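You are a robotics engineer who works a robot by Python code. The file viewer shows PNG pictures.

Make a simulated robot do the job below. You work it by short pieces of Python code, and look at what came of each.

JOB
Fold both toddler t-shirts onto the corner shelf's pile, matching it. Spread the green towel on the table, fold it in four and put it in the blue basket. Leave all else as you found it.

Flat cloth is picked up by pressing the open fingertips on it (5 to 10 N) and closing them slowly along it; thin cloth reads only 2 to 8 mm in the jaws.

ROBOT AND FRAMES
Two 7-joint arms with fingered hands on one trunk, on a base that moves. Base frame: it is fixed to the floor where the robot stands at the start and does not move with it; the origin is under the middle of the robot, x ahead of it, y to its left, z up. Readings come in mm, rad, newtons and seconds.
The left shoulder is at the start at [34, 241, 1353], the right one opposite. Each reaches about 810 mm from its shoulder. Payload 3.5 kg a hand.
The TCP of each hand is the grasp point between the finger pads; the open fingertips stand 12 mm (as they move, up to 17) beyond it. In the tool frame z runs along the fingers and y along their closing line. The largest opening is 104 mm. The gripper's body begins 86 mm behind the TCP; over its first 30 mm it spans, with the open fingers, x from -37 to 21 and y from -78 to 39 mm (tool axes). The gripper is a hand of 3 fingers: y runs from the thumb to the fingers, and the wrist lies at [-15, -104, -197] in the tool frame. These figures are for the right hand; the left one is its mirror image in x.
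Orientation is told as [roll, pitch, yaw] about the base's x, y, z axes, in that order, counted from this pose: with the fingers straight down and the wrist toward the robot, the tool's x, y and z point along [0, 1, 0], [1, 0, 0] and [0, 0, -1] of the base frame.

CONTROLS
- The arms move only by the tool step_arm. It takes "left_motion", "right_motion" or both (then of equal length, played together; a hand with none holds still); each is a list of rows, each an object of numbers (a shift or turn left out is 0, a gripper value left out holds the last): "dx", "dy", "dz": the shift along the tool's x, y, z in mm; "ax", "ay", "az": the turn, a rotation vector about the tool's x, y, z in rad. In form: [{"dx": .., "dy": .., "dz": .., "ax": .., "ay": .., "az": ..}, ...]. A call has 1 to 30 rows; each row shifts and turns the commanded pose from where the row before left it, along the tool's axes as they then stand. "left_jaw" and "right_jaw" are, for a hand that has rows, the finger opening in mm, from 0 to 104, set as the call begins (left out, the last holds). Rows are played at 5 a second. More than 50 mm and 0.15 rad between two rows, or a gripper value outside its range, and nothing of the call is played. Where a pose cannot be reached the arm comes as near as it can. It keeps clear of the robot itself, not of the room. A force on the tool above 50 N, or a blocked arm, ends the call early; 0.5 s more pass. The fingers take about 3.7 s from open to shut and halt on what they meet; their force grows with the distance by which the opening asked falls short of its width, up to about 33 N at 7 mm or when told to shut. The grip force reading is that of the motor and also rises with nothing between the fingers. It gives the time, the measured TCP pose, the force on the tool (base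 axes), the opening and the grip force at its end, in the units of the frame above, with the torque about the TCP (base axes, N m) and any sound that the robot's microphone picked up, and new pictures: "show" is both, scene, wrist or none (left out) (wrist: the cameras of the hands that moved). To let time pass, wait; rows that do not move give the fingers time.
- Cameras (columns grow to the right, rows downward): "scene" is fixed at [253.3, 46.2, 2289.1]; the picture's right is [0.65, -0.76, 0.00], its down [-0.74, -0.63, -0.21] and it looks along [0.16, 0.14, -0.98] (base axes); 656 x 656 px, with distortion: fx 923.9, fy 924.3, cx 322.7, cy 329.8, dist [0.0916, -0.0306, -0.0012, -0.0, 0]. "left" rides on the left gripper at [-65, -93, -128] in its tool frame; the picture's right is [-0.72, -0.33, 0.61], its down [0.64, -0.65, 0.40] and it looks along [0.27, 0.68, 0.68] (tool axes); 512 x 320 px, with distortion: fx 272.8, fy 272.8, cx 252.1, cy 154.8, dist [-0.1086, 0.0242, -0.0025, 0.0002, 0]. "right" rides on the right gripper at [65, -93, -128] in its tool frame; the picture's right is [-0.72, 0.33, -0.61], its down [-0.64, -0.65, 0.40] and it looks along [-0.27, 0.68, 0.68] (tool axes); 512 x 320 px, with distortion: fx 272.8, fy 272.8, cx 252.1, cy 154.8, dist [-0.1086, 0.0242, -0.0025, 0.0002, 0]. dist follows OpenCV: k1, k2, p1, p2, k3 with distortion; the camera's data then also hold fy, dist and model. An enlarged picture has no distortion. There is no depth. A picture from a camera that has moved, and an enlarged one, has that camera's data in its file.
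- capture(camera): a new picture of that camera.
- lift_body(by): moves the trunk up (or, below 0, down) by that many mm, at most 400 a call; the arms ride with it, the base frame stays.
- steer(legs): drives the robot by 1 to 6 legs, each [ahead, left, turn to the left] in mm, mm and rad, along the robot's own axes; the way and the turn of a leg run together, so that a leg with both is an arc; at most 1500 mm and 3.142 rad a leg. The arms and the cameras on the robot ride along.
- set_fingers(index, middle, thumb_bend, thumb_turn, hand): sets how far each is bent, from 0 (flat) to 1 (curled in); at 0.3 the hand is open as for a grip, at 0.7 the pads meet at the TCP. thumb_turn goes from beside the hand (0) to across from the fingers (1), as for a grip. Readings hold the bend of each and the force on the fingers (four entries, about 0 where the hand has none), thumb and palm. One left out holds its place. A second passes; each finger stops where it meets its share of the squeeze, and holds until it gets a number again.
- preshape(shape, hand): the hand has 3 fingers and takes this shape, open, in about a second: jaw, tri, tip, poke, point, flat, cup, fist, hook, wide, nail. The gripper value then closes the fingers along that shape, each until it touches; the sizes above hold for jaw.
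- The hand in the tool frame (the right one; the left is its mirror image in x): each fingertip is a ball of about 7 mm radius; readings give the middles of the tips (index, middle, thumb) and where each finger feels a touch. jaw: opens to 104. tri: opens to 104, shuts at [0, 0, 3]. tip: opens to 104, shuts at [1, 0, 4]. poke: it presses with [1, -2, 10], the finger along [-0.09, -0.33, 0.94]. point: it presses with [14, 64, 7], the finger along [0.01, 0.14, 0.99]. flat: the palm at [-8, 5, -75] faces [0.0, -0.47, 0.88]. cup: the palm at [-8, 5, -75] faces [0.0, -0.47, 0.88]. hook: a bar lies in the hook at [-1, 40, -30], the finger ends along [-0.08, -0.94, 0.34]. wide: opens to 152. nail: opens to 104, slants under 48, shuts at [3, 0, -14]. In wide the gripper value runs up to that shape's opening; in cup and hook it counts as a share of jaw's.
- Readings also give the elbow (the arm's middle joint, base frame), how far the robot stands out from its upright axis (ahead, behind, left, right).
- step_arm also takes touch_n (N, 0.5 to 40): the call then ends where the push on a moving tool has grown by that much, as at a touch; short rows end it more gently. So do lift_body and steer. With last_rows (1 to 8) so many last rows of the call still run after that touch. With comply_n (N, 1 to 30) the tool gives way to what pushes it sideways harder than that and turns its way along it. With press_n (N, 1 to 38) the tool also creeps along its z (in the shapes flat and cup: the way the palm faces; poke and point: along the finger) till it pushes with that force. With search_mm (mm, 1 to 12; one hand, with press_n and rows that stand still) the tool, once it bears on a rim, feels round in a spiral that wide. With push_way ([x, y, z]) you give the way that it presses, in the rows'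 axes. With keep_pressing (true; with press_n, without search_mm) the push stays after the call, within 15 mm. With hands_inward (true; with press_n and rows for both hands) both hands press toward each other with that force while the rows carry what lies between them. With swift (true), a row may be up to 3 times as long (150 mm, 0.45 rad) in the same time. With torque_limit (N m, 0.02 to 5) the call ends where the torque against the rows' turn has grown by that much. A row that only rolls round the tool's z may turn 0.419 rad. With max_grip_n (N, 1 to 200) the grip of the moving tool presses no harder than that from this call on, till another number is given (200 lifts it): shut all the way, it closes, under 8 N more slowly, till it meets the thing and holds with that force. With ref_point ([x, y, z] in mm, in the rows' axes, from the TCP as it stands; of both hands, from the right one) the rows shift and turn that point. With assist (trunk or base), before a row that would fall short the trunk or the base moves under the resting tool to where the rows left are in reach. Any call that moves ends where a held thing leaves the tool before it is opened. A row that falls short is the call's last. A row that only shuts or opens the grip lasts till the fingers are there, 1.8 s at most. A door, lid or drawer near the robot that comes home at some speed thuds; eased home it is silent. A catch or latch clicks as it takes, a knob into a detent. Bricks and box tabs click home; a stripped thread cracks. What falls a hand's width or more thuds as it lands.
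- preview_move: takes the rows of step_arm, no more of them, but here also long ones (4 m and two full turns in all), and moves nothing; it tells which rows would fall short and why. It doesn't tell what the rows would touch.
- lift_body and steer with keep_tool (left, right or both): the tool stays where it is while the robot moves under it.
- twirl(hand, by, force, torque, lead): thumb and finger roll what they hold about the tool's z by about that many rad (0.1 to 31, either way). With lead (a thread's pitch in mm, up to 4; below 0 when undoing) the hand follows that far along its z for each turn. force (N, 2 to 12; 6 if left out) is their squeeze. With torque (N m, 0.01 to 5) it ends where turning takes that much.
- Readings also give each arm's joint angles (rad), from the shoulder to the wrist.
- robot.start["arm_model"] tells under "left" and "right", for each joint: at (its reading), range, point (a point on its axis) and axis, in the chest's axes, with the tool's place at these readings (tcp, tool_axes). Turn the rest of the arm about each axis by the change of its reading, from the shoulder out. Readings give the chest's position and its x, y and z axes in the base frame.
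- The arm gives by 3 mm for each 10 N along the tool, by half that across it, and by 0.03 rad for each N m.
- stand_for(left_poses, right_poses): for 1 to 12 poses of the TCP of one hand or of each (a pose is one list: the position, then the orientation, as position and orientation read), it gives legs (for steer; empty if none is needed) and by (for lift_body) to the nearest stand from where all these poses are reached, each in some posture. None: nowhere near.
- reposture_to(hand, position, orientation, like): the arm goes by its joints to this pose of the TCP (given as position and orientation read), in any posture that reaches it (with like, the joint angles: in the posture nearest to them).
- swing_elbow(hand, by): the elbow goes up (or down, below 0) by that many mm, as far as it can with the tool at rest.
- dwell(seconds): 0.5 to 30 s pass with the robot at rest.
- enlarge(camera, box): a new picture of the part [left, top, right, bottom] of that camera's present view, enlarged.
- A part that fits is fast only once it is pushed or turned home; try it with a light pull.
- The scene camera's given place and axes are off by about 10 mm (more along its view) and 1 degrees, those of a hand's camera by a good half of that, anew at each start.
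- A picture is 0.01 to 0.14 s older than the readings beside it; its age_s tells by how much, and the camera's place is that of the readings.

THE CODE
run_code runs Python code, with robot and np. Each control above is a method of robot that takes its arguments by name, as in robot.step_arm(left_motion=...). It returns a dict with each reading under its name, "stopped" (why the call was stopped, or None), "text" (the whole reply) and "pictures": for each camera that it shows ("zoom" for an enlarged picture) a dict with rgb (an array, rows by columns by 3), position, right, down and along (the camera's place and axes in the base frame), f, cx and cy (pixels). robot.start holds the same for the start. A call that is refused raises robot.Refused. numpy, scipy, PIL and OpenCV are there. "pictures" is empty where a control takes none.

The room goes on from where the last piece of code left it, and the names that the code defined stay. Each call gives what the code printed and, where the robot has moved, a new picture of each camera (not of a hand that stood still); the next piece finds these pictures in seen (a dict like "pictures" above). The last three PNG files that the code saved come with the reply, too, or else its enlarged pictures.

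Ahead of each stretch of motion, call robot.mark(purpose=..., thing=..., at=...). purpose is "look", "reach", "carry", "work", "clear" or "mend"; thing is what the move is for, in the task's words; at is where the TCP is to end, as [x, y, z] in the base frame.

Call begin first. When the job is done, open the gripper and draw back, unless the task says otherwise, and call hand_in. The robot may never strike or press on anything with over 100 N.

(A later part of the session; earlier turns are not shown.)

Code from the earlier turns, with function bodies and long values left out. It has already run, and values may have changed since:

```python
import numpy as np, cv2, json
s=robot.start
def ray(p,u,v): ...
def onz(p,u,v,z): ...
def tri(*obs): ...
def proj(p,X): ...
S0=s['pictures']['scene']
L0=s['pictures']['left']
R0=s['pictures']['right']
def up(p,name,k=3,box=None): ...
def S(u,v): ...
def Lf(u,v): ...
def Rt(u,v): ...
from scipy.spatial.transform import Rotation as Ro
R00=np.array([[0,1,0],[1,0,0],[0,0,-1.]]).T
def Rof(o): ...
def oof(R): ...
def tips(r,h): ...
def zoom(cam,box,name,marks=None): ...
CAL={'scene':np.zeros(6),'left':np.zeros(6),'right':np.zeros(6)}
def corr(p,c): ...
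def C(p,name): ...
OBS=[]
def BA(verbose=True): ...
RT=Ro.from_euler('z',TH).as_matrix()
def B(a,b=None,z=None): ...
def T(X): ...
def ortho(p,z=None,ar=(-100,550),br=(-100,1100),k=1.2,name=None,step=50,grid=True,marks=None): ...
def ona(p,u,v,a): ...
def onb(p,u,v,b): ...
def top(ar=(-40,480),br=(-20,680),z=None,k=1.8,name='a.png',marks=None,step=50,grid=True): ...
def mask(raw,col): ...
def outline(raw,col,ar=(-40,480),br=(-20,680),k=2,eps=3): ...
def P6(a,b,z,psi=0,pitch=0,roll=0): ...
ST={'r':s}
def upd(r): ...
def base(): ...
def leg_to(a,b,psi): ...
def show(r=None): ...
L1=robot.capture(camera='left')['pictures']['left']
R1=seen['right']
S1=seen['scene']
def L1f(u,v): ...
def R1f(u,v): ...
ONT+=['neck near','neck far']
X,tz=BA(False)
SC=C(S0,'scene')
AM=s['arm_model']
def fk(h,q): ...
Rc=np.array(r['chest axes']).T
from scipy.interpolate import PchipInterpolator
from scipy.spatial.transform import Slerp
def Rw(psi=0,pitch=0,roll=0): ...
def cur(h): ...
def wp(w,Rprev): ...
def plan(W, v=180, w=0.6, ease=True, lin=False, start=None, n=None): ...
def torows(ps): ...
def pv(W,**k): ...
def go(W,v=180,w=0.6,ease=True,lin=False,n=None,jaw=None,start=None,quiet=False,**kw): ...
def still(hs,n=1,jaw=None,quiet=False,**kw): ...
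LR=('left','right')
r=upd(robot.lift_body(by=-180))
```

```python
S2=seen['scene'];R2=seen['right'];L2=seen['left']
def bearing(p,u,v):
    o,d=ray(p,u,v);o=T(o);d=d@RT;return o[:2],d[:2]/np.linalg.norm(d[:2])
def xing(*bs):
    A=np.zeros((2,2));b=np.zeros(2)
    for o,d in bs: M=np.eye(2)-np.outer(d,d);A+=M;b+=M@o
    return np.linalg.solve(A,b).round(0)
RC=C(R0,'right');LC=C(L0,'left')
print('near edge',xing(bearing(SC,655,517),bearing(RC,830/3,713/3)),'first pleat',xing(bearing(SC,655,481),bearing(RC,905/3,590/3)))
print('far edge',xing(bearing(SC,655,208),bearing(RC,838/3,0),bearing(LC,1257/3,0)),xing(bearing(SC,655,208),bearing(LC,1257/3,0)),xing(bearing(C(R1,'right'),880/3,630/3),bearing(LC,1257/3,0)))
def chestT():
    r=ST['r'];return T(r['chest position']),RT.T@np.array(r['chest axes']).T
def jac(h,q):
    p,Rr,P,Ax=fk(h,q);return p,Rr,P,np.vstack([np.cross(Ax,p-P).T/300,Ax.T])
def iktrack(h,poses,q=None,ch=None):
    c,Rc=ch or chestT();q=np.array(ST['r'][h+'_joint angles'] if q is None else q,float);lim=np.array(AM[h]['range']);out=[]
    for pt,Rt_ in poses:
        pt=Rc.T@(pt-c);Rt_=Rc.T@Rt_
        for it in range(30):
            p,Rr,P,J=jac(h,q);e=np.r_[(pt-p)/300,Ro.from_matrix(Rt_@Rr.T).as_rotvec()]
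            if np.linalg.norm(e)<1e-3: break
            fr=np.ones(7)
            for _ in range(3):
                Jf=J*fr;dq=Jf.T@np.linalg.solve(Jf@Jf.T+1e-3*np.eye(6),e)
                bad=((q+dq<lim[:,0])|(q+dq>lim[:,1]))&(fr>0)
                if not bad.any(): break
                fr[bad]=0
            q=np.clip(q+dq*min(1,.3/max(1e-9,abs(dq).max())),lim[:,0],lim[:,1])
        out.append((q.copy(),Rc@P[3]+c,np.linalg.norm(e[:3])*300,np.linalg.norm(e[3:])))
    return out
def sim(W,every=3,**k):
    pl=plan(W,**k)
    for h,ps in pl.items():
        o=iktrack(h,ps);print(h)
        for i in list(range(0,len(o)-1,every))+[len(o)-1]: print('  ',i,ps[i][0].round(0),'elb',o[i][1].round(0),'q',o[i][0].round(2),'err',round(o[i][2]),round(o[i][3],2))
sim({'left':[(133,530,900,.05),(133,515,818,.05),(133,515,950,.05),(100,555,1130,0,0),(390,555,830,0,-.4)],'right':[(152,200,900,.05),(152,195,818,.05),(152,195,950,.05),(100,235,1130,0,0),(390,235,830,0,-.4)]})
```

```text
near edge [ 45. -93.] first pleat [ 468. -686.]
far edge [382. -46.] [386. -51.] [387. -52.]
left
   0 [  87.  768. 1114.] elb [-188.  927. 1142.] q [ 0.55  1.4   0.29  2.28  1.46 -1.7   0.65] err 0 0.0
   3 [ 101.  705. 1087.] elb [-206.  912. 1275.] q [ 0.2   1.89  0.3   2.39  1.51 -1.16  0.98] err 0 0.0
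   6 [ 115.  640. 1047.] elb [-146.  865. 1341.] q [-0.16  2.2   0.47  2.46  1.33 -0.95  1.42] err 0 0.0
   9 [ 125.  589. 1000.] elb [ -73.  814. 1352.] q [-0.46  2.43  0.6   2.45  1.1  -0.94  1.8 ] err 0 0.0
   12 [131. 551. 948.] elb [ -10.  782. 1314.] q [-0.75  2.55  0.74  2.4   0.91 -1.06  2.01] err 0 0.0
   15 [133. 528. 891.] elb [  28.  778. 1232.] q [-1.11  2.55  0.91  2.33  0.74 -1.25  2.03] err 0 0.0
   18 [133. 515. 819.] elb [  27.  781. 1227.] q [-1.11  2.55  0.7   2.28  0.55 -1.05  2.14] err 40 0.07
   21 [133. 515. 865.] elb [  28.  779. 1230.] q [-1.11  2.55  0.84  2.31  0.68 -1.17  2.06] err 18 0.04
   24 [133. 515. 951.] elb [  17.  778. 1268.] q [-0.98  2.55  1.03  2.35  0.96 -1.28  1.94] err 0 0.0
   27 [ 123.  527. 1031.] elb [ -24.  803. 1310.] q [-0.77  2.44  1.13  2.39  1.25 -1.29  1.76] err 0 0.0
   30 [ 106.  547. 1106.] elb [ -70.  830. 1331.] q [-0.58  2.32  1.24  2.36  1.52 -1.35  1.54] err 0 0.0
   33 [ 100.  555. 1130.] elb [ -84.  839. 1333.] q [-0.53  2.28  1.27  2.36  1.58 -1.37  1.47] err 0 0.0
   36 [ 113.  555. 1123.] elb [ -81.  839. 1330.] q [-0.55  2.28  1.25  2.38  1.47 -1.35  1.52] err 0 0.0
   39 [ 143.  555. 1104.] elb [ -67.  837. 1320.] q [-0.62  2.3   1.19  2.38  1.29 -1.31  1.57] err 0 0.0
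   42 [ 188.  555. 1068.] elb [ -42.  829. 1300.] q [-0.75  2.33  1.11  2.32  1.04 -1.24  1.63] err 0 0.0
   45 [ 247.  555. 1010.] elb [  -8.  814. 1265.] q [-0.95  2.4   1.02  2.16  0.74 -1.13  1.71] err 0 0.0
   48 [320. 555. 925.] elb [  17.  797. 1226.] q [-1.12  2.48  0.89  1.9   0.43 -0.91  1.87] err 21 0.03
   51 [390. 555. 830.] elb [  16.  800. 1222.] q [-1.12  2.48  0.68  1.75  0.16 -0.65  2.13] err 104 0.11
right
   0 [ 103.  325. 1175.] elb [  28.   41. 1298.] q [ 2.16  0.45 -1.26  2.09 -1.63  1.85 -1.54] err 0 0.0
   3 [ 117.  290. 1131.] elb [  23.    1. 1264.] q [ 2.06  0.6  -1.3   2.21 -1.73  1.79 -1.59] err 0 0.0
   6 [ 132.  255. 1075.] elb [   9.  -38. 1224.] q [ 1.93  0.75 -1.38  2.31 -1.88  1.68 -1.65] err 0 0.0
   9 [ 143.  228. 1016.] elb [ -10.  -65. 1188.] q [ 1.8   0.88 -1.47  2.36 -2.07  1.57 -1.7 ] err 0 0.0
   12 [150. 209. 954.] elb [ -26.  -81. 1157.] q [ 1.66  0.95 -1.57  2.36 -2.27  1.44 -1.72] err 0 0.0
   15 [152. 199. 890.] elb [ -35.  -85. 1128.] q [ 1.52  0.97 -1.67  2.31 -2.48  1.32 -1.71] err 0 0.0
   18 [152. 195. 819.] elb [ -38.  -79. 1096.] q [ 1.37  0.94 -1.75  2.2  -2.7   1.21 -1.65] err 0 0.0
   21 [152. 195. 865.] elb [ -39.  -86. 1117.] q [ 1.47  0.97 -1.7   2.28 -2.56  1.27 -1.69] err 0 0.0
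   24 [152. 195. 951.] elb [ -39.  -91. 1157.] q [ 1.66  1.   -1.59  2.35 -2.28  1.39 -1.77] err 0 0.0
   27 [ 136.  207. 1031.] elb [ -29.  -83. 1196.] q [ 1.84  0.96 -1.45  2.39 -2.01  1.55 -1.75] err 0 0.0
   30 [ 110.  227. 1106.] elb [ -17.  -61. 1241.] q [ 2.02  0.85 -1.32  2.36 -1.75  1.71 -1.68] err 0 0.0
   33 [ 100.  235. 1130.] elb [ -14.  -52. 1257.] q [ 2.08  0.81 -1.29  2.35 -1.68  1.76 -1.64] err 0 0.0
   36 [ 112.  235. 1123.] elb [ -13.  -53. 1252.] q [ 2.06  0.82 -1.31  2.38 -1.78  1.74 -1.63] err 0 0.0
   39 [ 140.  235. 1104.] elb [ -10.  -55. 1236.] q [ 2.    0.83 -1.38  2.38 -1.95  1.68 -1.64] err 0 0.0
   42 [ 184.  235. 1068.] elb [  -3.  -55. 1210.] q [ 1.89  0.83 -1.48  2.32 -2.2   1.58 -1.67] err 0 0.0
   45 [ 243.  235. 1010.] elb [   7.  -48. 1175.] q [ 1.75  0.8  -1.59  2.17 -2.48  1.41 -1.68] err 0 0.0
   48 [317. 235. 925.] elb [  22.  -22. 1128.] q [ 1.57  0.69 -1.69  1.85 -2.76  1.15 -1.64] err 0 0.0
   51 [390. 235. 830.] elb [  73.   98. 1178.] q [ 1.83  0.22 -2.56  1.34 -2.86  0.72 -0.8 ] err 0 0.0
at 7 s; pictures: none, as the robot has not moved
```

```python
ql=np.array(s['left_joint angles'])
pL,RL,PL,_=fk('left',ql);pR,RR,PR,_=fk('right',ql);print(pL,pR,PL[3],PR[3]);print(RL,RR)
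def sols(h,pose,ch=None,n=60,seed=0):
    lim=np.array(AM[h]['range']);g=np.random.default_rng(seed);o=[]
    for i in range(n):
        q=g.uniform(lim[:,0],lim[:,1]);r_=iktrack(h,[pose,pose],q,ch)[-1]
        if r_[2]<1 and r_[3]<.01: o.append(r_)
    return o
c,Rc=chestT();ch2=(c+[-50,0,0],Rc)
for pose in [(np.array([152,195,818.]),Rw(.05)),(np.array([100,235,1130.]),Rw(0)),(np.array([390,235,830.]),Rw(0,-.3))]:
    o=sols('right',pose,ch2,50);print(pose[0])
    o=[x for x in o if x[1][1]<260]
    o.sort(key=lambda x:(x[0][5]>0,x[1][2]))
    for x in o: print('   ',x[1].round(0),x[0].round(2))
```

```text
[379.566 379.372 -46.108] [ 379.413 -379.462  -46.094] [111.977 525.694 -44.887] [ 111.889 -525.709  -44.907]
[[-0.001  0.999  0.038]
 [ 1.     0.001 -0.   ]
 [-0.     0.038 -0.999]] [[ 0.001  0.999  0.038]
 [ 1.    -0.001  0.   ]
 [ 0.     0.038 -0.999]]
[152. 195. 818.]
    [-197.  191.  881.] [ 0.33 -0.15  0.01  2.01 -0.1  -1.53 -0.11]
    [-158.    7.  929.] [ 0.51  0.53 -0.56  2.01  0.29 -1.45  0.64]
    [ -85.  -66. 1069.] [ 1.23  0.88 -1.51  2.01  0.52 -1.18  1.29]
    [ -66.  -63. 1108.] [ 1.47  0.86 -1.8   2.01  0.55 -1.09  1.44]
    [ -19.   -7. 1218.] [ 2.    0.59 -2.51  2.01  0.52 -0.82  1.98]
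    [ -17.   -3. 1221.] [-1.13  2.56  0.61  2.01  0.52 -0.81  2.  ]
    [-122.  -46.  995.] [ 0.8   0.78 -0.97  2.01 -2.71  1.33 -2.16]
    [-119.  -49. 1000.] [ 0.83  0.79 -1.01  2.01 -2.7   1.31 -2.14]
    [ -98.  -62. 1042.] [ 1.07  0.86 -1.31  2.01 -2.65  1.23 -1.96]
[ 100.  235. 1130.]
    [ -28.  -26. 1196.] [ 1.77  0.7  -1.02  2.17  1.26 -1.93  1.3 ]
    [ -54.  -44. 1249.] [-1.1   2.36  1.81  2.17  1.38 -1.71  1.36]
    [ -95.  -45. 1321.] [ 2.45  0.78 -1.8   2.17  1.52 -1.4   1.39]
    [-153.   -6. 1401.] [-0.26  2.54  0.83  2.17  1.71 -0.99  1.38]
    [ -36.  -34. 1213.] [ 1.85  0.73 -1.11  2.17 -1.84  1.86 -1.82]
    [ -47.  -41. 1236.] [ 1.97  0.77 -1.25  2.17 -1.79  1.76 -1.8 ]
    [ -92.  -46. 1316.] [-0.72  2.36  1.37  2.17 -1.63  1.42 -1.75]
    [ -93.  -45. 1317.] [ 2.43  0.78 -1.78  2.17 -1.63  1.41 -1.75]
    [-126.  -29. 1367.] [-0.43  2.44  1.04  2.17 -1.53  1.18 -1.75]
[390. 235. 830.]
    [-48. 211. 981.] [ 0.94 -0.23  0.17  0.93 -0.29 -0.75  0.01]
    [ -18.   98. 1018.] [ 1.14  0.25 -0.99  0.93  0.24 -0.76  0.83]
    [   5.   82. 1078.] [ 1.41  0.31 -1.65  0.93  0.49 -0.65  1.25]
    [  14.   88. 1104.] [ 1.53  0.29 -1.93  0.93  0.57 -0.59  1.44]
    [  15.   89. 1107.] [ 1.55  0.28 -1.97  0.93  0.59 -0.58  1.47]
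    [  25.  117. 1145.] [ 1.71  0.17 -2.42  0.93  0.69 -0.45  1.82]
    [  26.  125. 1152.] [ 1.74  0.13 -2.52  0.93  0.7  -0.42  1.9 ]
    [  -6.   85. 1046.] [ 1.27  0.3  -1.32  0.93 -2.77  0.72 -2.1 ]
    [   3.   82. 1071.] [ 1.38  0.32 -1.58  0.93 -2.68  0.67 -1.93]
    [   9.   84. 1088.] [ 1.47  0.31 -1.77  0.93 -2.62  0.63 -1.81]
    [  13.   87. 1100.] [ 1.52  0.3  -1.89  0.93 -2.58  0.6  -1.73]
at 7 s; pictures: none, as the robot has not moved
```

```python
def ikq(h,pose,like,ch=None):
    r_=iktrack(h,[pose]*4,like,ch)[-1];return r_
def jpath(h,q0,q1,ch=None,n=11):
    c,Rc=ch or chestT()
    for t in np.linspace(0,1,n):
        p,Rr,P,_=fk(h,np.array(q0)*(1-t)+np.array(q1)*t)
        print(round(t,1),'tcp',(Rc@p+c).round(0),'z',(Rc@Rr)[:,2].round(2),'elb',(Rc@P[3]+c).round(0),'wr',(Rc@P[5]+c).round(0))
ch2=(c+[-55,0,0],Rc)
for h,p in (('right',(152,205,920)),('left',(133,530,920))):
    o=ikq(h,(np.array(p,float),Rw(.05)),[0.7,0.7,-0.7,2.1,0.5,-1.6,0.8],ch2);print(h,o)
    jpath(h,ST['r'][h+'_joint angles'],o[0],ch2)
    b0=195 if h=='right' else 515
    pl=plan({h:[(152,b0,818,.05),(152,b0,950,.05),(80,b0+40,1130,0,0),(390,b0+40,830,0,-.3)]},start={h:(np.array(p,float),Rw(.05))})[h]
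    oo=iktrack(h,pl,o[0],ch2)
    for i in range(0,len(oo),3): print('  ',i,pl[i][0].round(0),'elb',oo[i][1].round(0),'q',oo[i][0].round(2),'err',round(oo[i][2]),round(oo[i][3],2))
```

```text
right (array([ 0.844,  0.623, -0.672,  2.115,  0.528, -1.689,  0.802]), array([-100.26 ,  -13.716,  987.427]), np.float64(0.046140962974332955), np.float64(0.00012185165415591734))
0.0 tcp [  48.  324. 1175.] z [-0.  0. -1.] elb [ -27.   40. 1298.] wr [ -56.  309. 1372.]
0.1 tcp [  -9.  403. 1160.] z [-0.36  0.41 -0.84] elb [ -15.   35. 1264.] wr [ -37.  299. 1356.]
0.2 tcp [ -61.  460. 1200.] z [-0.61  0.69 -0.38] elb [  -7.   30. 1230.] wr [ -19.  288. 1337.]
0.3 tcp [ -75.  485. 1276.] z [-0.59  0.78  0.21] elb [  -4.   25. 1195.] wr [  -2.  277. 1315.]
0.4 tcp [ -34.  476. 1350.] z [-0.24  0.69  0.68] elb [  -6.   19. 1160.] wr [  14.  266. 1292.]
0.5 tcp [  52.  441. 1386.] z [0.29 0.49 0.82] elb [ -12.   14. 1126.] wr [  27.  253. 1266.]
0.6 tcp [ 151.  390. 1360.] z [0.77 0.26 0.58] elb [ -22.    8. 1094.] wr [  37.  240. 1239.]
0.7 tcp [ 230.  335. 1274.] z [0.99 0.08 0.07] elb [ -37.    3. 1063.] wr [  45.  227. 1210.]
0.8 tcp [ 259.  285. 1151.] z [ 0.88 -0.01 -0.48] elb [ -55.   -3. 1035.] wr [  49.  213. 1179.]
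0.9 tcp [ 231.  242. 1022.] z [ 0.5  -0.03 -0.87] elb [ -76.   -8. 1009.] wr [  51.  199. 1148.]
1.0 tcp [152. 205. 920.] z [ 0. -0. -1.] elb [-100.  -14.  987.] wr [  48.  185. 1117.]
   0 [152. 205. 920.] elb [-100.  -14.  987.] q [ 0.84  0.62 -0.67  2.12  0.53 -1.69  0.8 ] err 0 0.0
   3 [152. 198. 840.] elb [-135.  -21.  964.] q [ 0.68  0.65 -0.73  2.03  0.4  -1.46  0.8 ] err 0 0.0
   6 [152. 195. 825.] elb [-141.  -22.  961.] q [ 0.66  0.66 -0.73  2.    0.38 -1.41  0.8 ] err 0 0.0
   9 [152. 195. 901.] elb [-113.  -23.  983.] q [ 0.79  0.66 -0.67  2.1   0.51 -1.62  0.79] err 0 0.0
   12 [148. 197. 978.] elb [ -78.  -14. 1012.] q [ 0.97  0.62 -0.61  2.15  0.64 -1.84  0.8 ] err 0 0.0
   15 [ 118.  214. 1059.] elb [ -45.  -33. 1107.] q [ 1.38  0.71 -0.84  2.22  0.98 -1.92  1.1 ] err 0 0.0
   18 [  86.  232. 1120.] elb [ -31.  -24. 1174.] q [ 1.67  0.68 -0.92  2.23  1.22 -2.    1.29] err 0 0.0
   21 [  82.  235. 1129.] elb [ -31.  -24. 1186.] q [ 1.72  0.68 -0.95  2.24  1.24 -1.99  1.33] err 0 0.0
   24 [  97.  235. 1121.] elb [ -33.  -27. 1179.] q [ 1.7   0.7  -0.98  2.25  1.15 -1.95  1.3 ] err 0 0.0
   27 [ 127.  235. 1100.] elb [ -35.  -30. 1164.] q [ 1.64  0.71 -1.03  2.21  1.01 -1.85  1.25] err 0 0.0
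   30 [ 173.  235. 1062.] elb [ -37.  -31. 1140.] q [ 1.55  0.72 -1.12  2.12  0.83 -1.69  1.19] err 0 0.0
   33 [ 235.  235. 1004.] elb [ -36.  -21. 1110.] q [ 1.44  0.68 -1.2   1.93  0.64 -1.46  1.13] err 0 0.0
   36 [313. 235. 921.] elb [ -26.   12. 1075.] q [ 1.34  0.56 -1.28  1.55  0.47 -1.13  1.09] err 0 0.0
   39 [390. 235. 830.] elb [  -9.   91. 1049.] q [ 1.28  0.28 -1.32  0.88  0.38 -0.69  1.02] err 0 0.0
left (array([ 0.869,  0.484, -0.767,  2.149,  0.388, -1.849,  0.95 ]), array([-87.2  , 751.628, 974.982]), np.float64(0.17922919727645706), np.float64(0.0006317152357870212))
0.0 tcp [  32.  768. 1113.] z [-0. -0. -1.] elb [-243.  927. 1142.] wr [ -72.  783. 1311.]
0.1 tcp [  48.  766. 1085.] z [-0.02 -0.03 -1.  ] elb [-229.  921. 1116.] wr [ -53.  783. 1284.]
0.2 tcp [  63.  758. 1056.] z [-0.04 -0.06 -1.  ] elb [-214.  912. 1092.] wr [ -34.  776. 1257.]
0.3 tcp [  78.  745. 1029.] z [-0.06 -0.08 -1.  ] elb [-198.  900. 1069.] wr [ -16.  764. 1231.]
0.4 tcp [  91.  726. 1003.] z [-0.08 -0.08 -0.99] elb [-181.  886. 1048.] wr [   1.  745. 1207.]
0.5 tcp [103. 702. 980.] z [-0.09 -0.08 -0.99] elb [-165.  869. 1030.] wr [  15.  720. 1185.]
0.6 tcp [113. 673. 960.] z [-0.09 -0.08 -0.99] elb [-148.  849. 1014.] wr [  26.  690. 1165.]
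0.7 tcp [121. 641. 943.] z [-0.09 -0.06 -0.99] elb [-131.  827. 1000.] wr [  33.  657. 1149.]
0.8 tcp [127. 606. 931.] z [-0.07 -0.04 -1.  ] elb [-116.  804.  989.] wr [  36.  620. 1135.]
0.9 tcp [131. 569. 923.] z [-0.04 -0.02 -1.  ] elb [-101.  778.  981.] wr [  34.  580. 1125.]
1.0 tcp [133. 530. 920.] z [ 0.  0. -1.] elb [-87. 752. 975.] wr [  28.  540. 1117.]
   0 [133. 530. 920.] elb [-87. 752. 975.] q [ 0.87  0.48 -0.77  2.15  0.39 -1.85  0.95] err 0 0.0
   3 [147. 519. 840.] elb [-111.  747.  951.] q [ 0.76  0.47 -0.86  1.99  0.25 -1.61  0.97] err 0 0.0
   6 [152. 515. 824.] elb [-113.  743.  948.] q [ 0.74  0.46 -0.88  1.94  0.23 -1.56  0.97] err 0 0.0
   9 [152. 515. 898.] elb [-84. 738. 970.] q [ 0.87  0.44 -0.81  2.04  0.34 -1.77  0.94] err 0 0.0
   12 [149. 517. 976.] elb [ -51.  726. 1002.] q [ 1.02  0.39 -0.72  2.09  0.46 -1.97  0.91] err 0 0.0
   15 [ 119.  533. 1058.] elb [ -30.  786. 1118.] q [ 1.46  0.62 -0.95  2.18  0.95 -1.95  1.22] err 0 0.0
   18 [  86.  552. 1119.] elb [ -36.  804. 1171.] q [ 1.66  0.69 -0.91  2.23  1.21 -2.    1.28] err 0 0.0
   21 [  82.  555. 1129.] elb [ -40.  809. 1180.] q [ 1.69  0.71 -0.91  2.24  1.24 -1.99  1.28] err 0 0.0
   24 [  97.  555. 1121.] elb [ -43.  813. 1172.] q [ 1.66  0.73 -0.93  2.25  1.15 -1.94  1.26] err 0 0.0
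   27 [ 127.  555. 1100.] elb [ -45.  815. 1157.] q [ 1.6   0.74 -0.99  2.22  1.01 -1.84  1.2 ] err 0 0.0
   30 [ 173.  555. 1063.] elb [ -47.  815. 1134.] q [ 1.52  0.74 -1.07  2.13  0.84 -1.68  1.14] err 0 0.0
   33 [ 235.  555. 1005.] elb [ -45.  804. 1104.] q [ 1.41  0.7  -1.15  1.93  0.64 -1.45  1.09] err 0 0.0
   36 [313. 555. 921.] elb [ -35.  770. 1070.] q [ 1.31  0.57 -1.23  1.55  0.47 -1.12  1.04] err 0 0.0
   39 [390. 555. 830.] elb [ -14.  690. 1045.] q [ 1.26  0.29 -1.27  0.88  0.39 -0.68  0.96] err 0 0.0
at 7 s; pictures: none, as the robot has not moved
```

```python
robot.mark(purpose='reach',thing='red toddler t-shirt, hem and near shoulder',at=list(B(152,197,815)))
r=upd(robot.steer(legs=[leg_to(-358,386,0)]))
def repo(h,p,Rt_,like):
    o=ikq(h,(np.array(p,float),Rt_),like)
    r=upd(robot.reposture_to(hand=h,position=[float(x) for x in B(*p)],orientation=[float(x) for x in oof(RT@Rt_)],like=[float(x) for x in o[0]]));show();return r
r=repo('right',(152,205,910),Rw(.05),[0.8,0.62,-0.67,2.1,0.5,-1.65,0.8])
if not r['stopped']:
    r=go({'left':[(90,610,1020),(133,520,900,.05)]},v=220,jaw=55)
    print(r['left_fingertips'])
```

```text
t 12.8 stop: None base [-356.878  388.604    0.007] chest [-301.  385. 1174.]
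  left [  33.6  765.2 1113.2] rpy [-0.    -0.002  0.006] F [-0.4  0.6 -0.9] gap 103.6 grip 0.0 elb [-241.  924. 1141.] q [ 0.55  1.4   0.29  2.28  1.46 -1.7   0.65]
  right [151.7 204.6 910. ] rpy [ 0.    -0.004  0.048] F [ 0.3 -0.1 -0.9] gap 103.8 grip 0.1 elb [-106.  -12.  979.] q [ 0.8   0.6  -0.66  2.11  0.49 -1.68  0.79]
t 15.1 stop: None base [-356.878  388.604    0.007] chest [-300.  384. 1173.]
  left [132.6 520.2 899.8] rpy [0.002 0.005 0.047] F [0.1 0.6 0.2] gap 54.7 grip 0.0 elb [ -23.  772. 1229.] q [-1.13  2.56  0.98  2.13  0.84 -1.16  1.84]
  right [152.1 204.9 909.5] rpy [ 0.    -0.004  0.049] F [ 0.9 -0.3 -1.4] gap 103.8 grip 0.1 elb [-104.  -11.  978.] q [ 0.81  0.6  -0.66  2.11  0.48 -1.68  0.79]
[[-5.6, 33.7, 3.7], [11.2, 35.2, 3.8], [-0.5, -35.5, 3.1]]
at 15 s; pictures: scene, right, left
```

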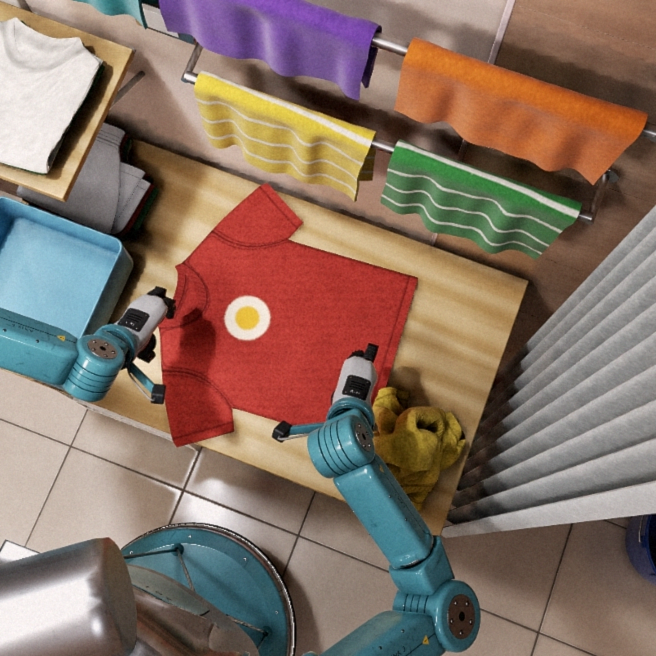

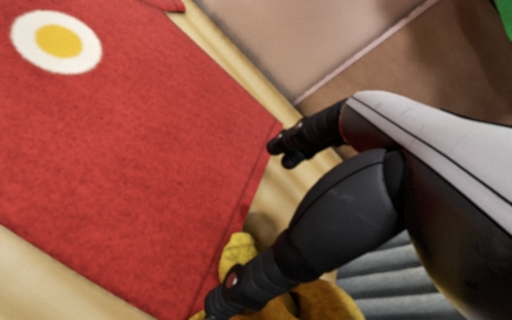

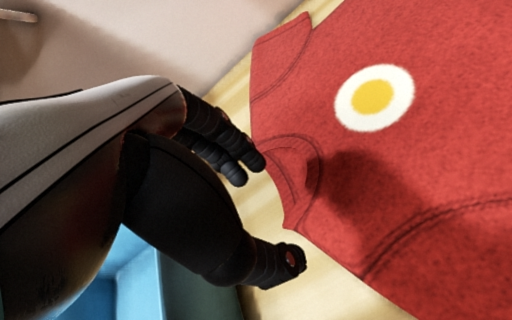

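```python
L3=seen['left'];R3=seen['right']
o=ikq('left',(np.array([133,517,880.]),Rw(.05)),[0.75,0.55,-0.75,2.05,0.4,-1.65,0.85]);print(o)
jpath('left',ST['r']['left_joint angles'],o[0])
ortho(C(L3,'left'),ar=(0,350),br=(330,680),k=2.2,name='a.png',marks=[(133,515),(98,513),(168,517)])
ortho(C(R3,'right'),ar=(20,420),br=(80,480),k=2,name='b.png',marks=[(152,197),(117,195),(187,199)])
pv({'left':[(133,515,815,.05),(133,515,950,.05),(80,555,1130,0,0),(390,555,830,0,-.3)]})
```

```text
(array([ 0.781,  0.465, -0.803,  2.106,  0.288, -1.76 ,  0.949]), array([-102.689,  742.394,  955.472]), np.float64(0.023444266800965896), np.float64(6.26110583820316e-05))
0.0 tcp [133. 520. 900.] z [-0.  0. -1.] elb [ -23.  772. 1229.] wr [  28.  530. 1098.]
0.1 tcp [171. 656. 939.] z [ 0.1   0.18 -0.98] elb [ -71.  826. 1256.] wr [  47.  612. 1120.]
0.2 tcp [166. 776. 970.] z [ 0.11  0.3  -0.95] elb [-129.  871. 1261.] wr [  44.  689. 1136.]
0.3 tcp [132. 866. 977.] z [ 0.07  0.36 -0.93] elb [-186.  903. 1242.] wr [  25.  752. 1138.]
0.4 tcp [ 90. 916. 956.] z [ 0.    0.34 -0.94] elb [-232.  922. 1202.] wr [   3.  794. 1122.]
0.5 tcp [ 59. 924. 914.] z [-0.06  0.26 -0.96] elb [-261.  926. 1147.] wr [ -13.  809. 1092.]
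0.6 tcp [ 50. 890. 867.] z [-0.1   0.16 -0.98] elb [-266.  915. 1085.] wr [ -14.  795. 1059.]
0.7 tcp [ 63. 823. 831.] z [-0.12  0.07 -0.99] elb [-247.  890. 1026.] wr [  -3.  754. 1034.]
0.8 tcp [ 90. 730. 819.] z [-0.12  0.   -0.99] elb [-209.  851.  981.] wr [  16.  690. 1027.]
0.9 tcp [117. 625. 837.] z [-0.08 -0.02 -1.  ] elb [-158.  801.  956.] wr [  30.  612. 1042.]
1.0 tcp [133. 517. 880.] z [ 0.  0. -1.] elb [-103.  742.  955.] wr [  28.  527. 1077.]
30 rows: left hand would fall short: row 1, 2, 3, 4, 5, 6, 28, 29, 30 (row 1: joint 1, 2 at its end (1 is at the shoulder); short by 10.0 mm and 0.0 rad; another posture of the arm reaches the last pose; with assist the robot looks for a place from which the rows are in reach)
left fingertips at the last pose, as now bent (base frame): [[596.0, 594.0, 838.0], [592.0, 611.0, 838.0], [532.0, 578.0, 818.0]]
at 15 s; pictures: scene, a.png, b.png
```

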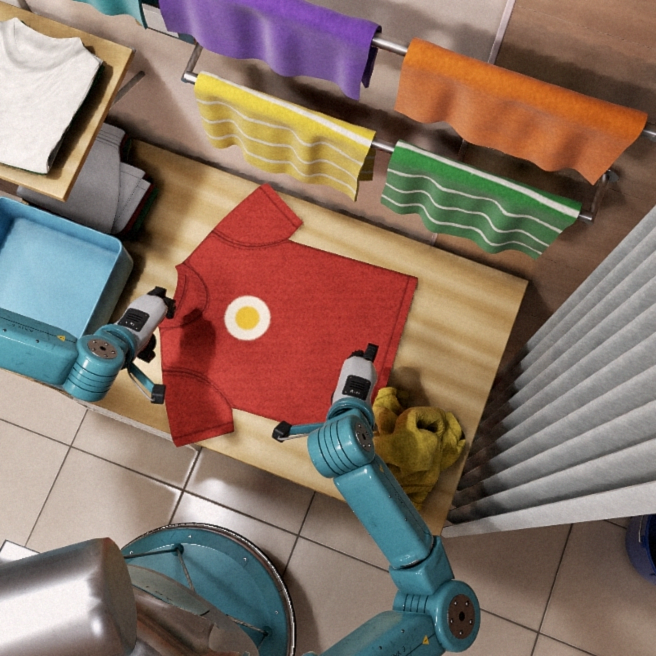

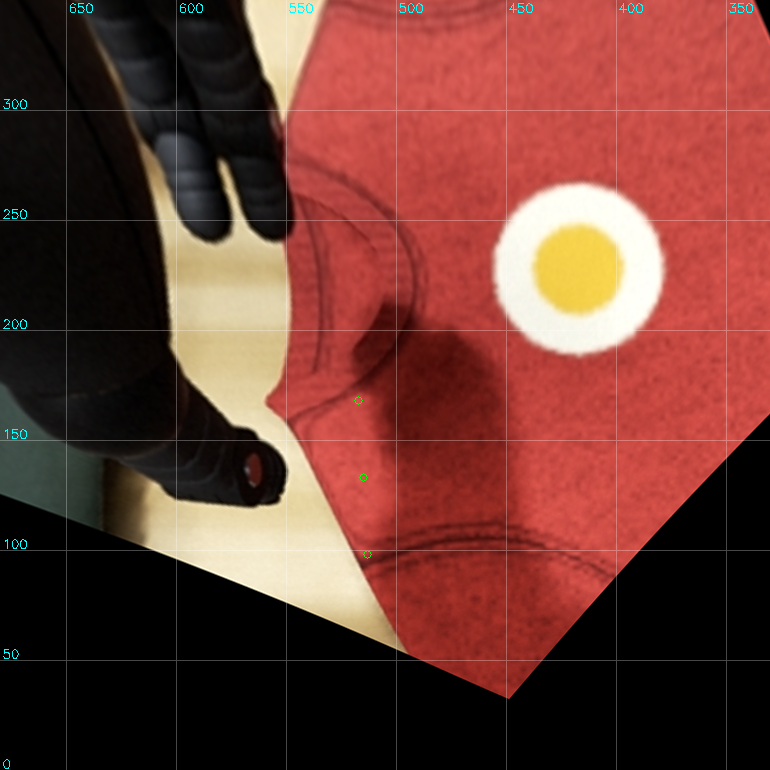

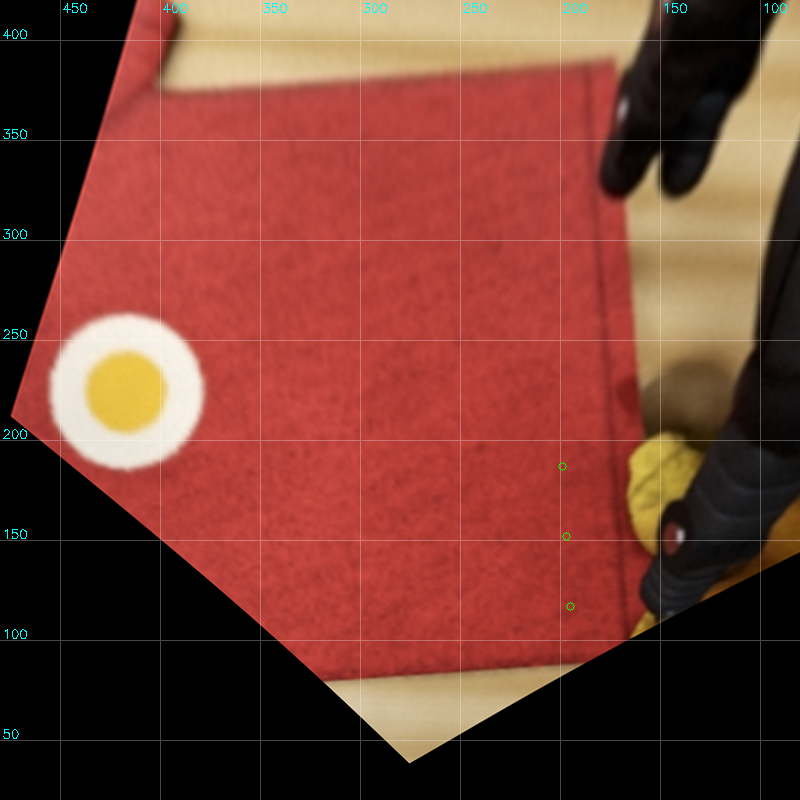

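```python
from scipy.optimize import minimize
q0=np.array(ST['r']['left_joint angles']);qf=ikq('left',(np.array([133,517,900.]),Rw(.05)),[0.75,0.55,-0.75,2.05,0.4,-1.65,0.85])[0]
c,Rc=chestT();lim=np.array(AM['left']['range'])
def cost(qv):
    J=0
    for qa,qb in ((q0,qv),(qv,qf)):
        pa=Rc@fk('left',qa)[0]+c;pb=Rc@fk('left',qb)[0]+c;prev=pa
        for t in np.linspace(0,1,9)[1:]:
            p,Rr,P,_=fk('left',qa*(1-t)+qb*t);p=Rc@p+c;Rr=Rc@Rr
            J+=np.linalg.norm(p-prev)/100;prev=p
            J+=(max(0,np.interp(p[1],[520,590],[890,975])-p[2])/10)**2+(max(0,p[0]-140)/20)**2+(np.linalg.norm(p-(pa*(1-t)+pb*t))/60)**2*.3+2*(1+Rr[2,2])
    return J
o=minimize(cost,(q0+qf)/2+[0,0,0,.1,0,0,0],bounds=list(zip(lim[:,0]+.1,lim[:,1]-.1)));qv=o.x;print(qv,o.fun)
jpath('left',q0,qv,n=7);jpath('left',qv,qf,n=7)
```

```text
[ 0.782  1.971 -0.088  2.413  2.576 -0.057 -0.307] 15.855193257693955
0.0 tcp [133. 520. 900.] z [-0.  0. -1.] elb [ -23.  772. 1229.] wr [  28.  530. 1098.]
0.2 tcp [120. 572. 949.] z [-0.09  0.1  -0.99] elb [ -67.  799. 1294.] wr [  35.  578. 1157.]
0.3 tcp [ 101.  598. 1006.] z [-0.11  0.06 -0.99] elb [-127.  825. 1337.] wr [  24.  624. 1214.]
0.5 tcp [  84.  598. 1067.] z [-0.03 -0.07 -1.  ] elb [-192.  849. 1353.] wr [  -2.  665. 1263.]
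0.7 tcp [  73.  585. 1139.] z [ 0.15 -0.26 -0.95] elb [-253.  870. 1346.] wr [ -37.  699. 1297.]
0.8 tcp [  62.  574. 1221.] z [ 0.38 -0.46 -0.81] elb [-299.  889. 1318.] wr [ -74.  723. 1318.]
1.0 tcp [  45.  574. 1306.] z [ 0.59 -0.59 -0.56] elb [-327.  904. 1280.] wr [-106.  738. 1328.]
0.0 tcp [  45.  574. 1306.] z [ 0.59 -0.59 -0.56] elb [-327.  904. 1280.] wr [-106.  738. 1328.]
0.2 tcp [  56.  581. 1225.] z [ 0.41 -0.59 -0.7 ] elb [-283.  924. 1218.] wr [ -71.  755. 1287.]
0.3 tcp [  75.  586. 1133.] z [ 0.26 -0.5  -0.83] elb [-237.  924. 1154.] wr [ -34.  751. 1238.]
0.5 tcp [  97.  583. 1044.] z [ 0.13 -0.37 -0.92] elb [-191.  904. 1092.] wr [  -1.  723. 1189.]
0.7 tcp [117. 571. 970.] z [ 0.04 -0.22 -0.97] elb [-151.  864. 1038.] wr [  23.  673. 1146.]
0.8 tcp [130. 549. 920.] z [-0.01 -0.09 -1.  ] elb [-117.  808.  993.] wr [  34.  606. 1114.]
1.0 tcp [133. 517. 900.] z [ 0.  0. -1.] elb [-93. 740. 962.] wr [  28.  527. 1097.]
at 15 s; pictures: none, as the robot has not moved
```

```python
res=[]
for q1 in (-.8,-.3,.2):
  for q2 in (1.5,1.9):
    g=ikq('left',(np.array([70,690,1020.]),Rw(0)),[q1,q2,.5,2.3,1.3,-1.4,1.0])[0]
    o=minimize(cost,g,bounds=list(zip(lim[:,0]+.1,lim[:,1]-.1)),options={'maxiter':40});res.append((o.fun,o.x,cost(g),g))
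for x in res: print(round(x[0],1),x[1].round(2),round(x[2],1),x[3].round(2))
qv=min(res,key=lambda x:x[0])[1]
jpath('left',q0,qv,n=7);jpath('left',qv,qf,n=7)
```

```text
15.9 [ 0.78  1.97 -0.09  2.41  2.58 -0.06 -0.31] 392.1 [-0.49  1.77  0.78  2.4   1.21 -1.18  1.08]
15.9 [ 0.78  1.97 -0.09  2.41  2.58 -0.06 -0.31] 387.7 [-0.47  1.78  0.76  2.4   1.21 -1.18  1.08]
15.9 [ 0.78  1.97 -0.09  2.41  2.58 -0.06 -0.31] 336.2 [-0.25  1.85  0.5   2.4   1.22 -1.09  1.12]
15.9 [ 0.78  1.97 -0.09  2.41  2.58 -0.06 -0.31] 351.1 [-0.32  1.82  0.58  2.4   1.22 -1.12  1.11]
15.9 [ 0.78  1.97 -0.09  2.41  2.58 -0.06 -0.31] 309.8 [-0.11  1.97  0.3   2.4   1.24 -0.96  1.17]
15.9 [ 0.78  1.97 -0.09  2.41  2.58 -0.06 -0.31] 320.4 [-0.17  1.9   0.4   2.4   1.23 -1.04  1.14]
0.0 tcp [133. 520. 900.] z [-0.  0. -1.] elb [ -23.  772. 1229.] wr [  28.  530. 1098.]
0.2 tcp [120. 572. 949.] z [-0.09  0.1  -0.99] elb [ -67.  799. 1294.] wr [  35.  578. 1157.]
0.3 tcp [ 101.  598. 1006.] z [-0.11  0.06 -0.99] elb [-127.  825. 1337.] wr [  24.  624. 1214.]
0.5 tcp [  84.  598. 1067.] z [-0.03 -0.07 -1.  ] elb [-192.  849. 1353.] wr [  -2.  665. 1263.]
0.7 tcp [  73.  585. 1139.] z [ 0.15 -0.26 -0.95] elb [-253.  870. 1346.] wr [ -37.  699. 1297.]
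0.8 tcp [  62.  574. 1221.] z [ 0.38 -0.46 -0.81] elb [-299.  889. 1318.] wr [ -74.  723. 1318.]
1.0 tcp [  45.  574. 1306.] z [ 0.59 -0.59 -0.56] elb [-327.  904. 1280.] wr [-106.  738. 1328.]
0.0 tcp [  45.  574. 1306.] z [ 0.59 -0.59 -0.56] elb [-327.  904. 1280.] wr [-106.  738. 1328.]
0.2 tcp [  56.  581. 1225.] z [ 0.41 -0.59 -0.7 ] elb [-283.  924. 1218.] wr [ -71.  755. 1287.]
0.3 tcp [  75.  586. 1133.] z [ 0.26 -0.5  -0.83] elb [-237.  924. 1154.] wr [ -34.  751. 1238.]
0.5 tcp [  97.  583. 1044.] z [ 0.13 -0.37 -0.92] elb [-191.  904. 1092.] wr [  -1.  723. 1189.]
0.7 tcp [117. 571. 970.] z [ 0.04 -0.22 -0.97] elb [-151.  864. 1038.] wr [  23.  673. 1146.]
0.8 tcp [130. 549. 920.] z [-0.01 -0.09 -1.  ] elb [-117.  808.  993.] wr [  34.  606. 1114.]
1.0 tcp [133. 517. 900.] z [ 0.  0. -1.] elb [-93. 740. 962.] wr [  28.  527. 1097.]
at 15 s; pictures: none, as the robot has not moved
```

```python
robot.mark(purpose='mend',thing='left arm posture, at its shoulder limits',at=list(B(133,517,900)))
def repoq(h,q):
    c,Rc=chestT();p,Rr,_,_=fk(h,q);p=Rc@p+c;Rr=Rc@Rr
    r=upd(robot.reposture_to(hand=h,position=[float(x) for x in B(*p)],orientation=[float(x) for x in oof(RT@Rr)],like=[float(x) for x in q]));show();return r
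r=repoq('left',qv)
if not r['stopped'] and np.abs(np.array(r['left_joint angles'])-qv).max()<.3:
    r=repoq('left',qf)
    if not r['stopped'] and r['left_joint angles'][1]<1.2:
        robot.mark(purpose='reach',thing='red toddler t-shirt, hem and near shoulder',at=list(B(152,196,813)))
        r=go({'left':[(134,512,826,.05)],'right':[(152,196,826,.05)]},v=90,jaw=55)
```

```text
t 19.0 stop: None base [-356.878  388.604    0.007] chest [-301.  385. 1173.]
  left [  44.2  574.1 1305.5] rpy [-0.096 -0.977 -0.67 ] F [-7.3 -2.8 -0.2] gap 54.8 grip 0.0 elb [-327.  903. 1280.] q [ 0.78  1.97 -0.08  2.41  2.47 -0.06 -0.2 ]
  right [151.7 204.6 910.1] rpy [ 0.    -0.002  0.049] F [ 0.2  0.2 -0.7] gap 103.8 grip 0.0 elb [-105.  -12.  979.] q [ 0.81  0.61 -0.66  2.11  0.49 -1.68  0.79]
t 22.3 stop: None base [-356.878  388.604    0.007] chest [-301.  385. 1174.]
  left [132.  516.6 899.9] rpy [0.003 0.    0.051] F [0.3 1.2 0.4] gap 54.8 grip 0.2 elb [-96. 736. 959.] q [ 0.8   0.44 -0.77  2.13  0.3  -1.83  0.92]
  right [151.7 204.6 910. ] rpy [ 0.    -0.002  0.049] F [ 0.1 -0.8 -0.5] gap 103.8 grip 0.0 elb [-105.  -12.  979.] q [ 0.81  0.6  -0.66  2.11  0.49 -1.68  0.79]
t 23.9 stop: None base [-356.878  388.604    0.007] chest [-301.  385. 1174.]
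  left [134.5 511.9 825.9] rpy [0.    0.    0.051] F [-0.1  1.4  0.4] gap 54.8 grip 0.1 elb [-126.  738.  937.] q [ 0.68  0.45 -0.84  2.01  0.18 -1.61  0.95]
  right [152.2 196.5 826.2] rpy [ 0.    -0.002  0.049] F [ 0.1 -0.1 -0.8] gap 55.8 grip 0.0 elb [-142.  -18.  955.] q [ 0.64  0.63 -0.71  2.    0.36 -1.43  0.78]
at 24 s; pictures: scene, right, left
```

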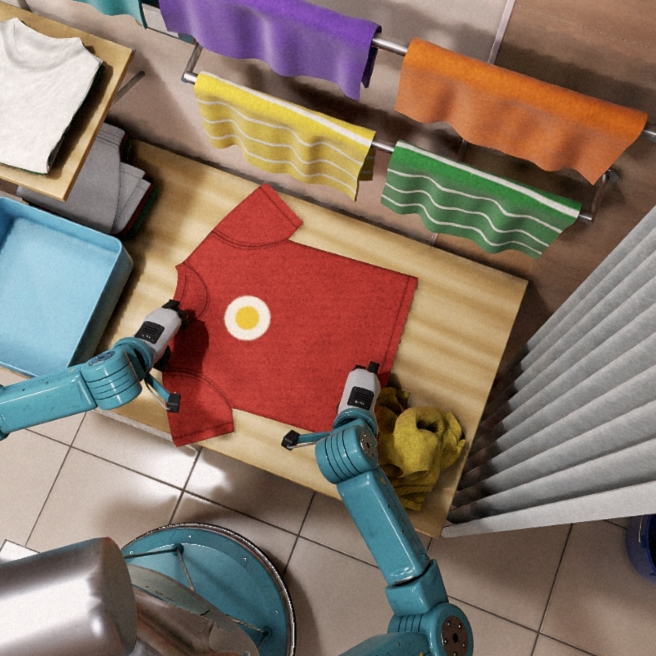

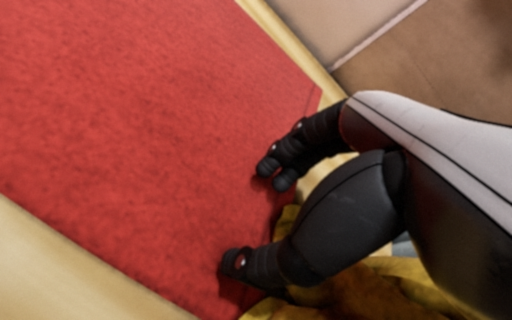

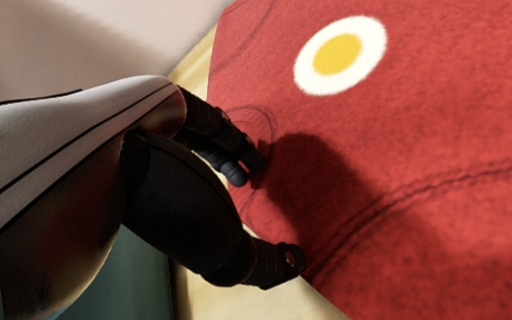

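```python
r=still(LR,7,press_n=7);print(r['text'][:1500])
```

```text
t 25.8 stop: None base [-356.878  388.604    0.007] chest [-302.  385. 1174.]
  left [134.7 512.4 812.4] rpy [-0.002 -0.007  0.051] F [-0.9  1.4  5.6] gap 55.0 grip 0.1 elb [-132.  738.  933.] q [ 0.65  0.45 -0.84  1.99  0.15 -1.56  0.95]
  right [152.3 196.4 812.1] rpy [ 0.    -0.004  0.048] F [ 0.5 -0.8  7.3] gap 55.6 grip 0.0 elb [-146.  -16.  951.] q [ 0.61  0.62 -0.72  1.97  0.34 -1.39  0.78]
clock: 25.8
left_position: [334.8, 464.3, 812.4]
left_orientation: [-0.002, -0.007, 0.384]
left_ft_force: [-1.3, 1.0, 5.6]
left_mean force: [-0.92, 1.14, 1.85]
left_moment: [-0.07, -0.2, 0.0]
left_finger_gap: 55.0
left_grip_force: 0.1
left_shape: jaw
left_bend: [0.49, 0.49, 0.5, 1.0]
left_finger forces: [0.0, 0.0, 0.0, 0.0, 0.0, 0.0]
left_fingertips: [[-5.6, 33.7, 3.7], [11.1, 34.7, 3.1], [-0.2, -35.9, 3.2]]
left_joint angles: [0.651, 0.452, -0.845, 1.986, 0.154, -1.56, 0.953]
left_elbow: [9.0, 590.0, 933.0]
right_position: [454.7, 171.4, 812.1]
right_orientation: [0.0, -0.004, 0.381]
right_ft_force: [0.7, -0.6, 7.3]
right_mean force: [0.28, -0.4, 2.88]
right_moment: [0.0, 0.08, 0.04]
right_finger_gap: 55.6
right_grip_force: 0.0
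right_shape: jaw
right_bend: [0.48, 0.49, 0.49, 1.0]
right_finger forces: [0.1, 0.0, 0.0, 0.0, 0.0, 0.0]
right_fingertips: [[6.1, 35.6, 5.2], [-11.1, 35.4, 4.1], [0.1, -35.7, 2.6]]
right_joint angles: [0.614, 0.623, -0.719, 1.974, 0.335, -1.386, 0.782]
right_elbow: [242.0, -127.0, 951.0]
left joints allow a turn about the tool's z of: [3.84, -1.047]
right joints allow a turn about the tool's z of: [1.571, -3.665]
trunk travel left (down, up): [-267.0, 487.0]
robot x, y, heading: [-89.3, 186.6, 0.34]
stands out: [580.0, 240.0, 420.0, 480.0]
chest position: [-36.0, 201.0, 1173.9]
chest axes: [[0.9326, 0.3267, -0.1537], [-0.3306, 0.9438, -0.0001], [0.145, 0.0509, 0.9881]]
at 26 s; pictures: scene, right, left
```

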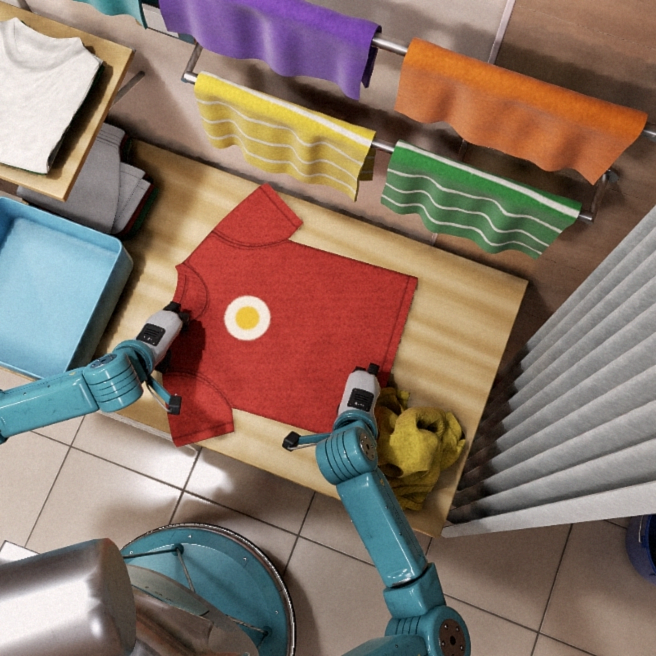

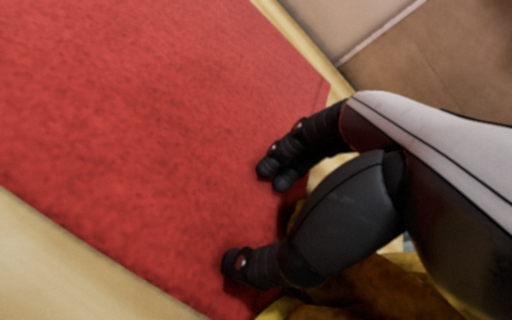

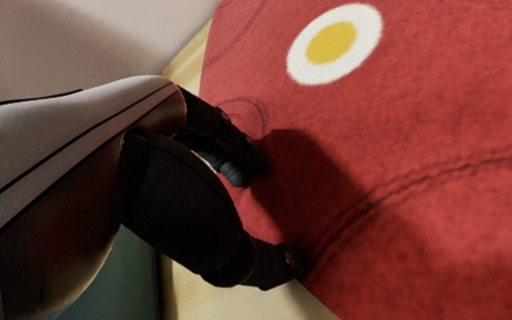

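```python
r=still(LR,13,jaw=0,press_n=7)
for h in LR: print(r[h+'_fingertips'],r[h+'_finger forces'])
up(robot.capture(camera='left')['pictures']['left'],'a.png',2);up(robot.capture(camera='right')['pictures']['right'],'b.png',2)
```

```text
t 32.0 stop: None base [-356.784  388.571    0.007] chest [-302.  385. 1174.]
  left [134.9 511.9 812.4] rpy [-0.002 -0.007  0.049] F [-0.2  0.2  6.5] gap 1.6 grip 33.1 elb [-132.  738.  933.] q [ 0.65  0.45 -0.84  1.98  0.16 -1.56  0.95]
  right [151.3 197.1 810.9] rpy [ 0.002 -0.002  0.049] F [-1.1 -0.6  7.3] gap 0.0 grip 33.4 elb [-147.  -16.  951.] q [ 0.61  0.62 -0.72  1.97  0.34 -1.39  0.78]
[[-6.8, 8.6, 2.9], [13.2, 4.3, 4.0], [-2.7, -7.5, 2.1]] [0.0, 0.0, 0.1, 0.1, 0.1, 0.1]
[[5.1, -4.2, 2.6], [-11.4, -3.7, 1.8], [0.4, -18.1, 2.2]] [0.0, 0.0, 0.0, 0.0, 0.0, 0.1]
at 32 s; pictures: scene, right, left, a.png, b.png
```

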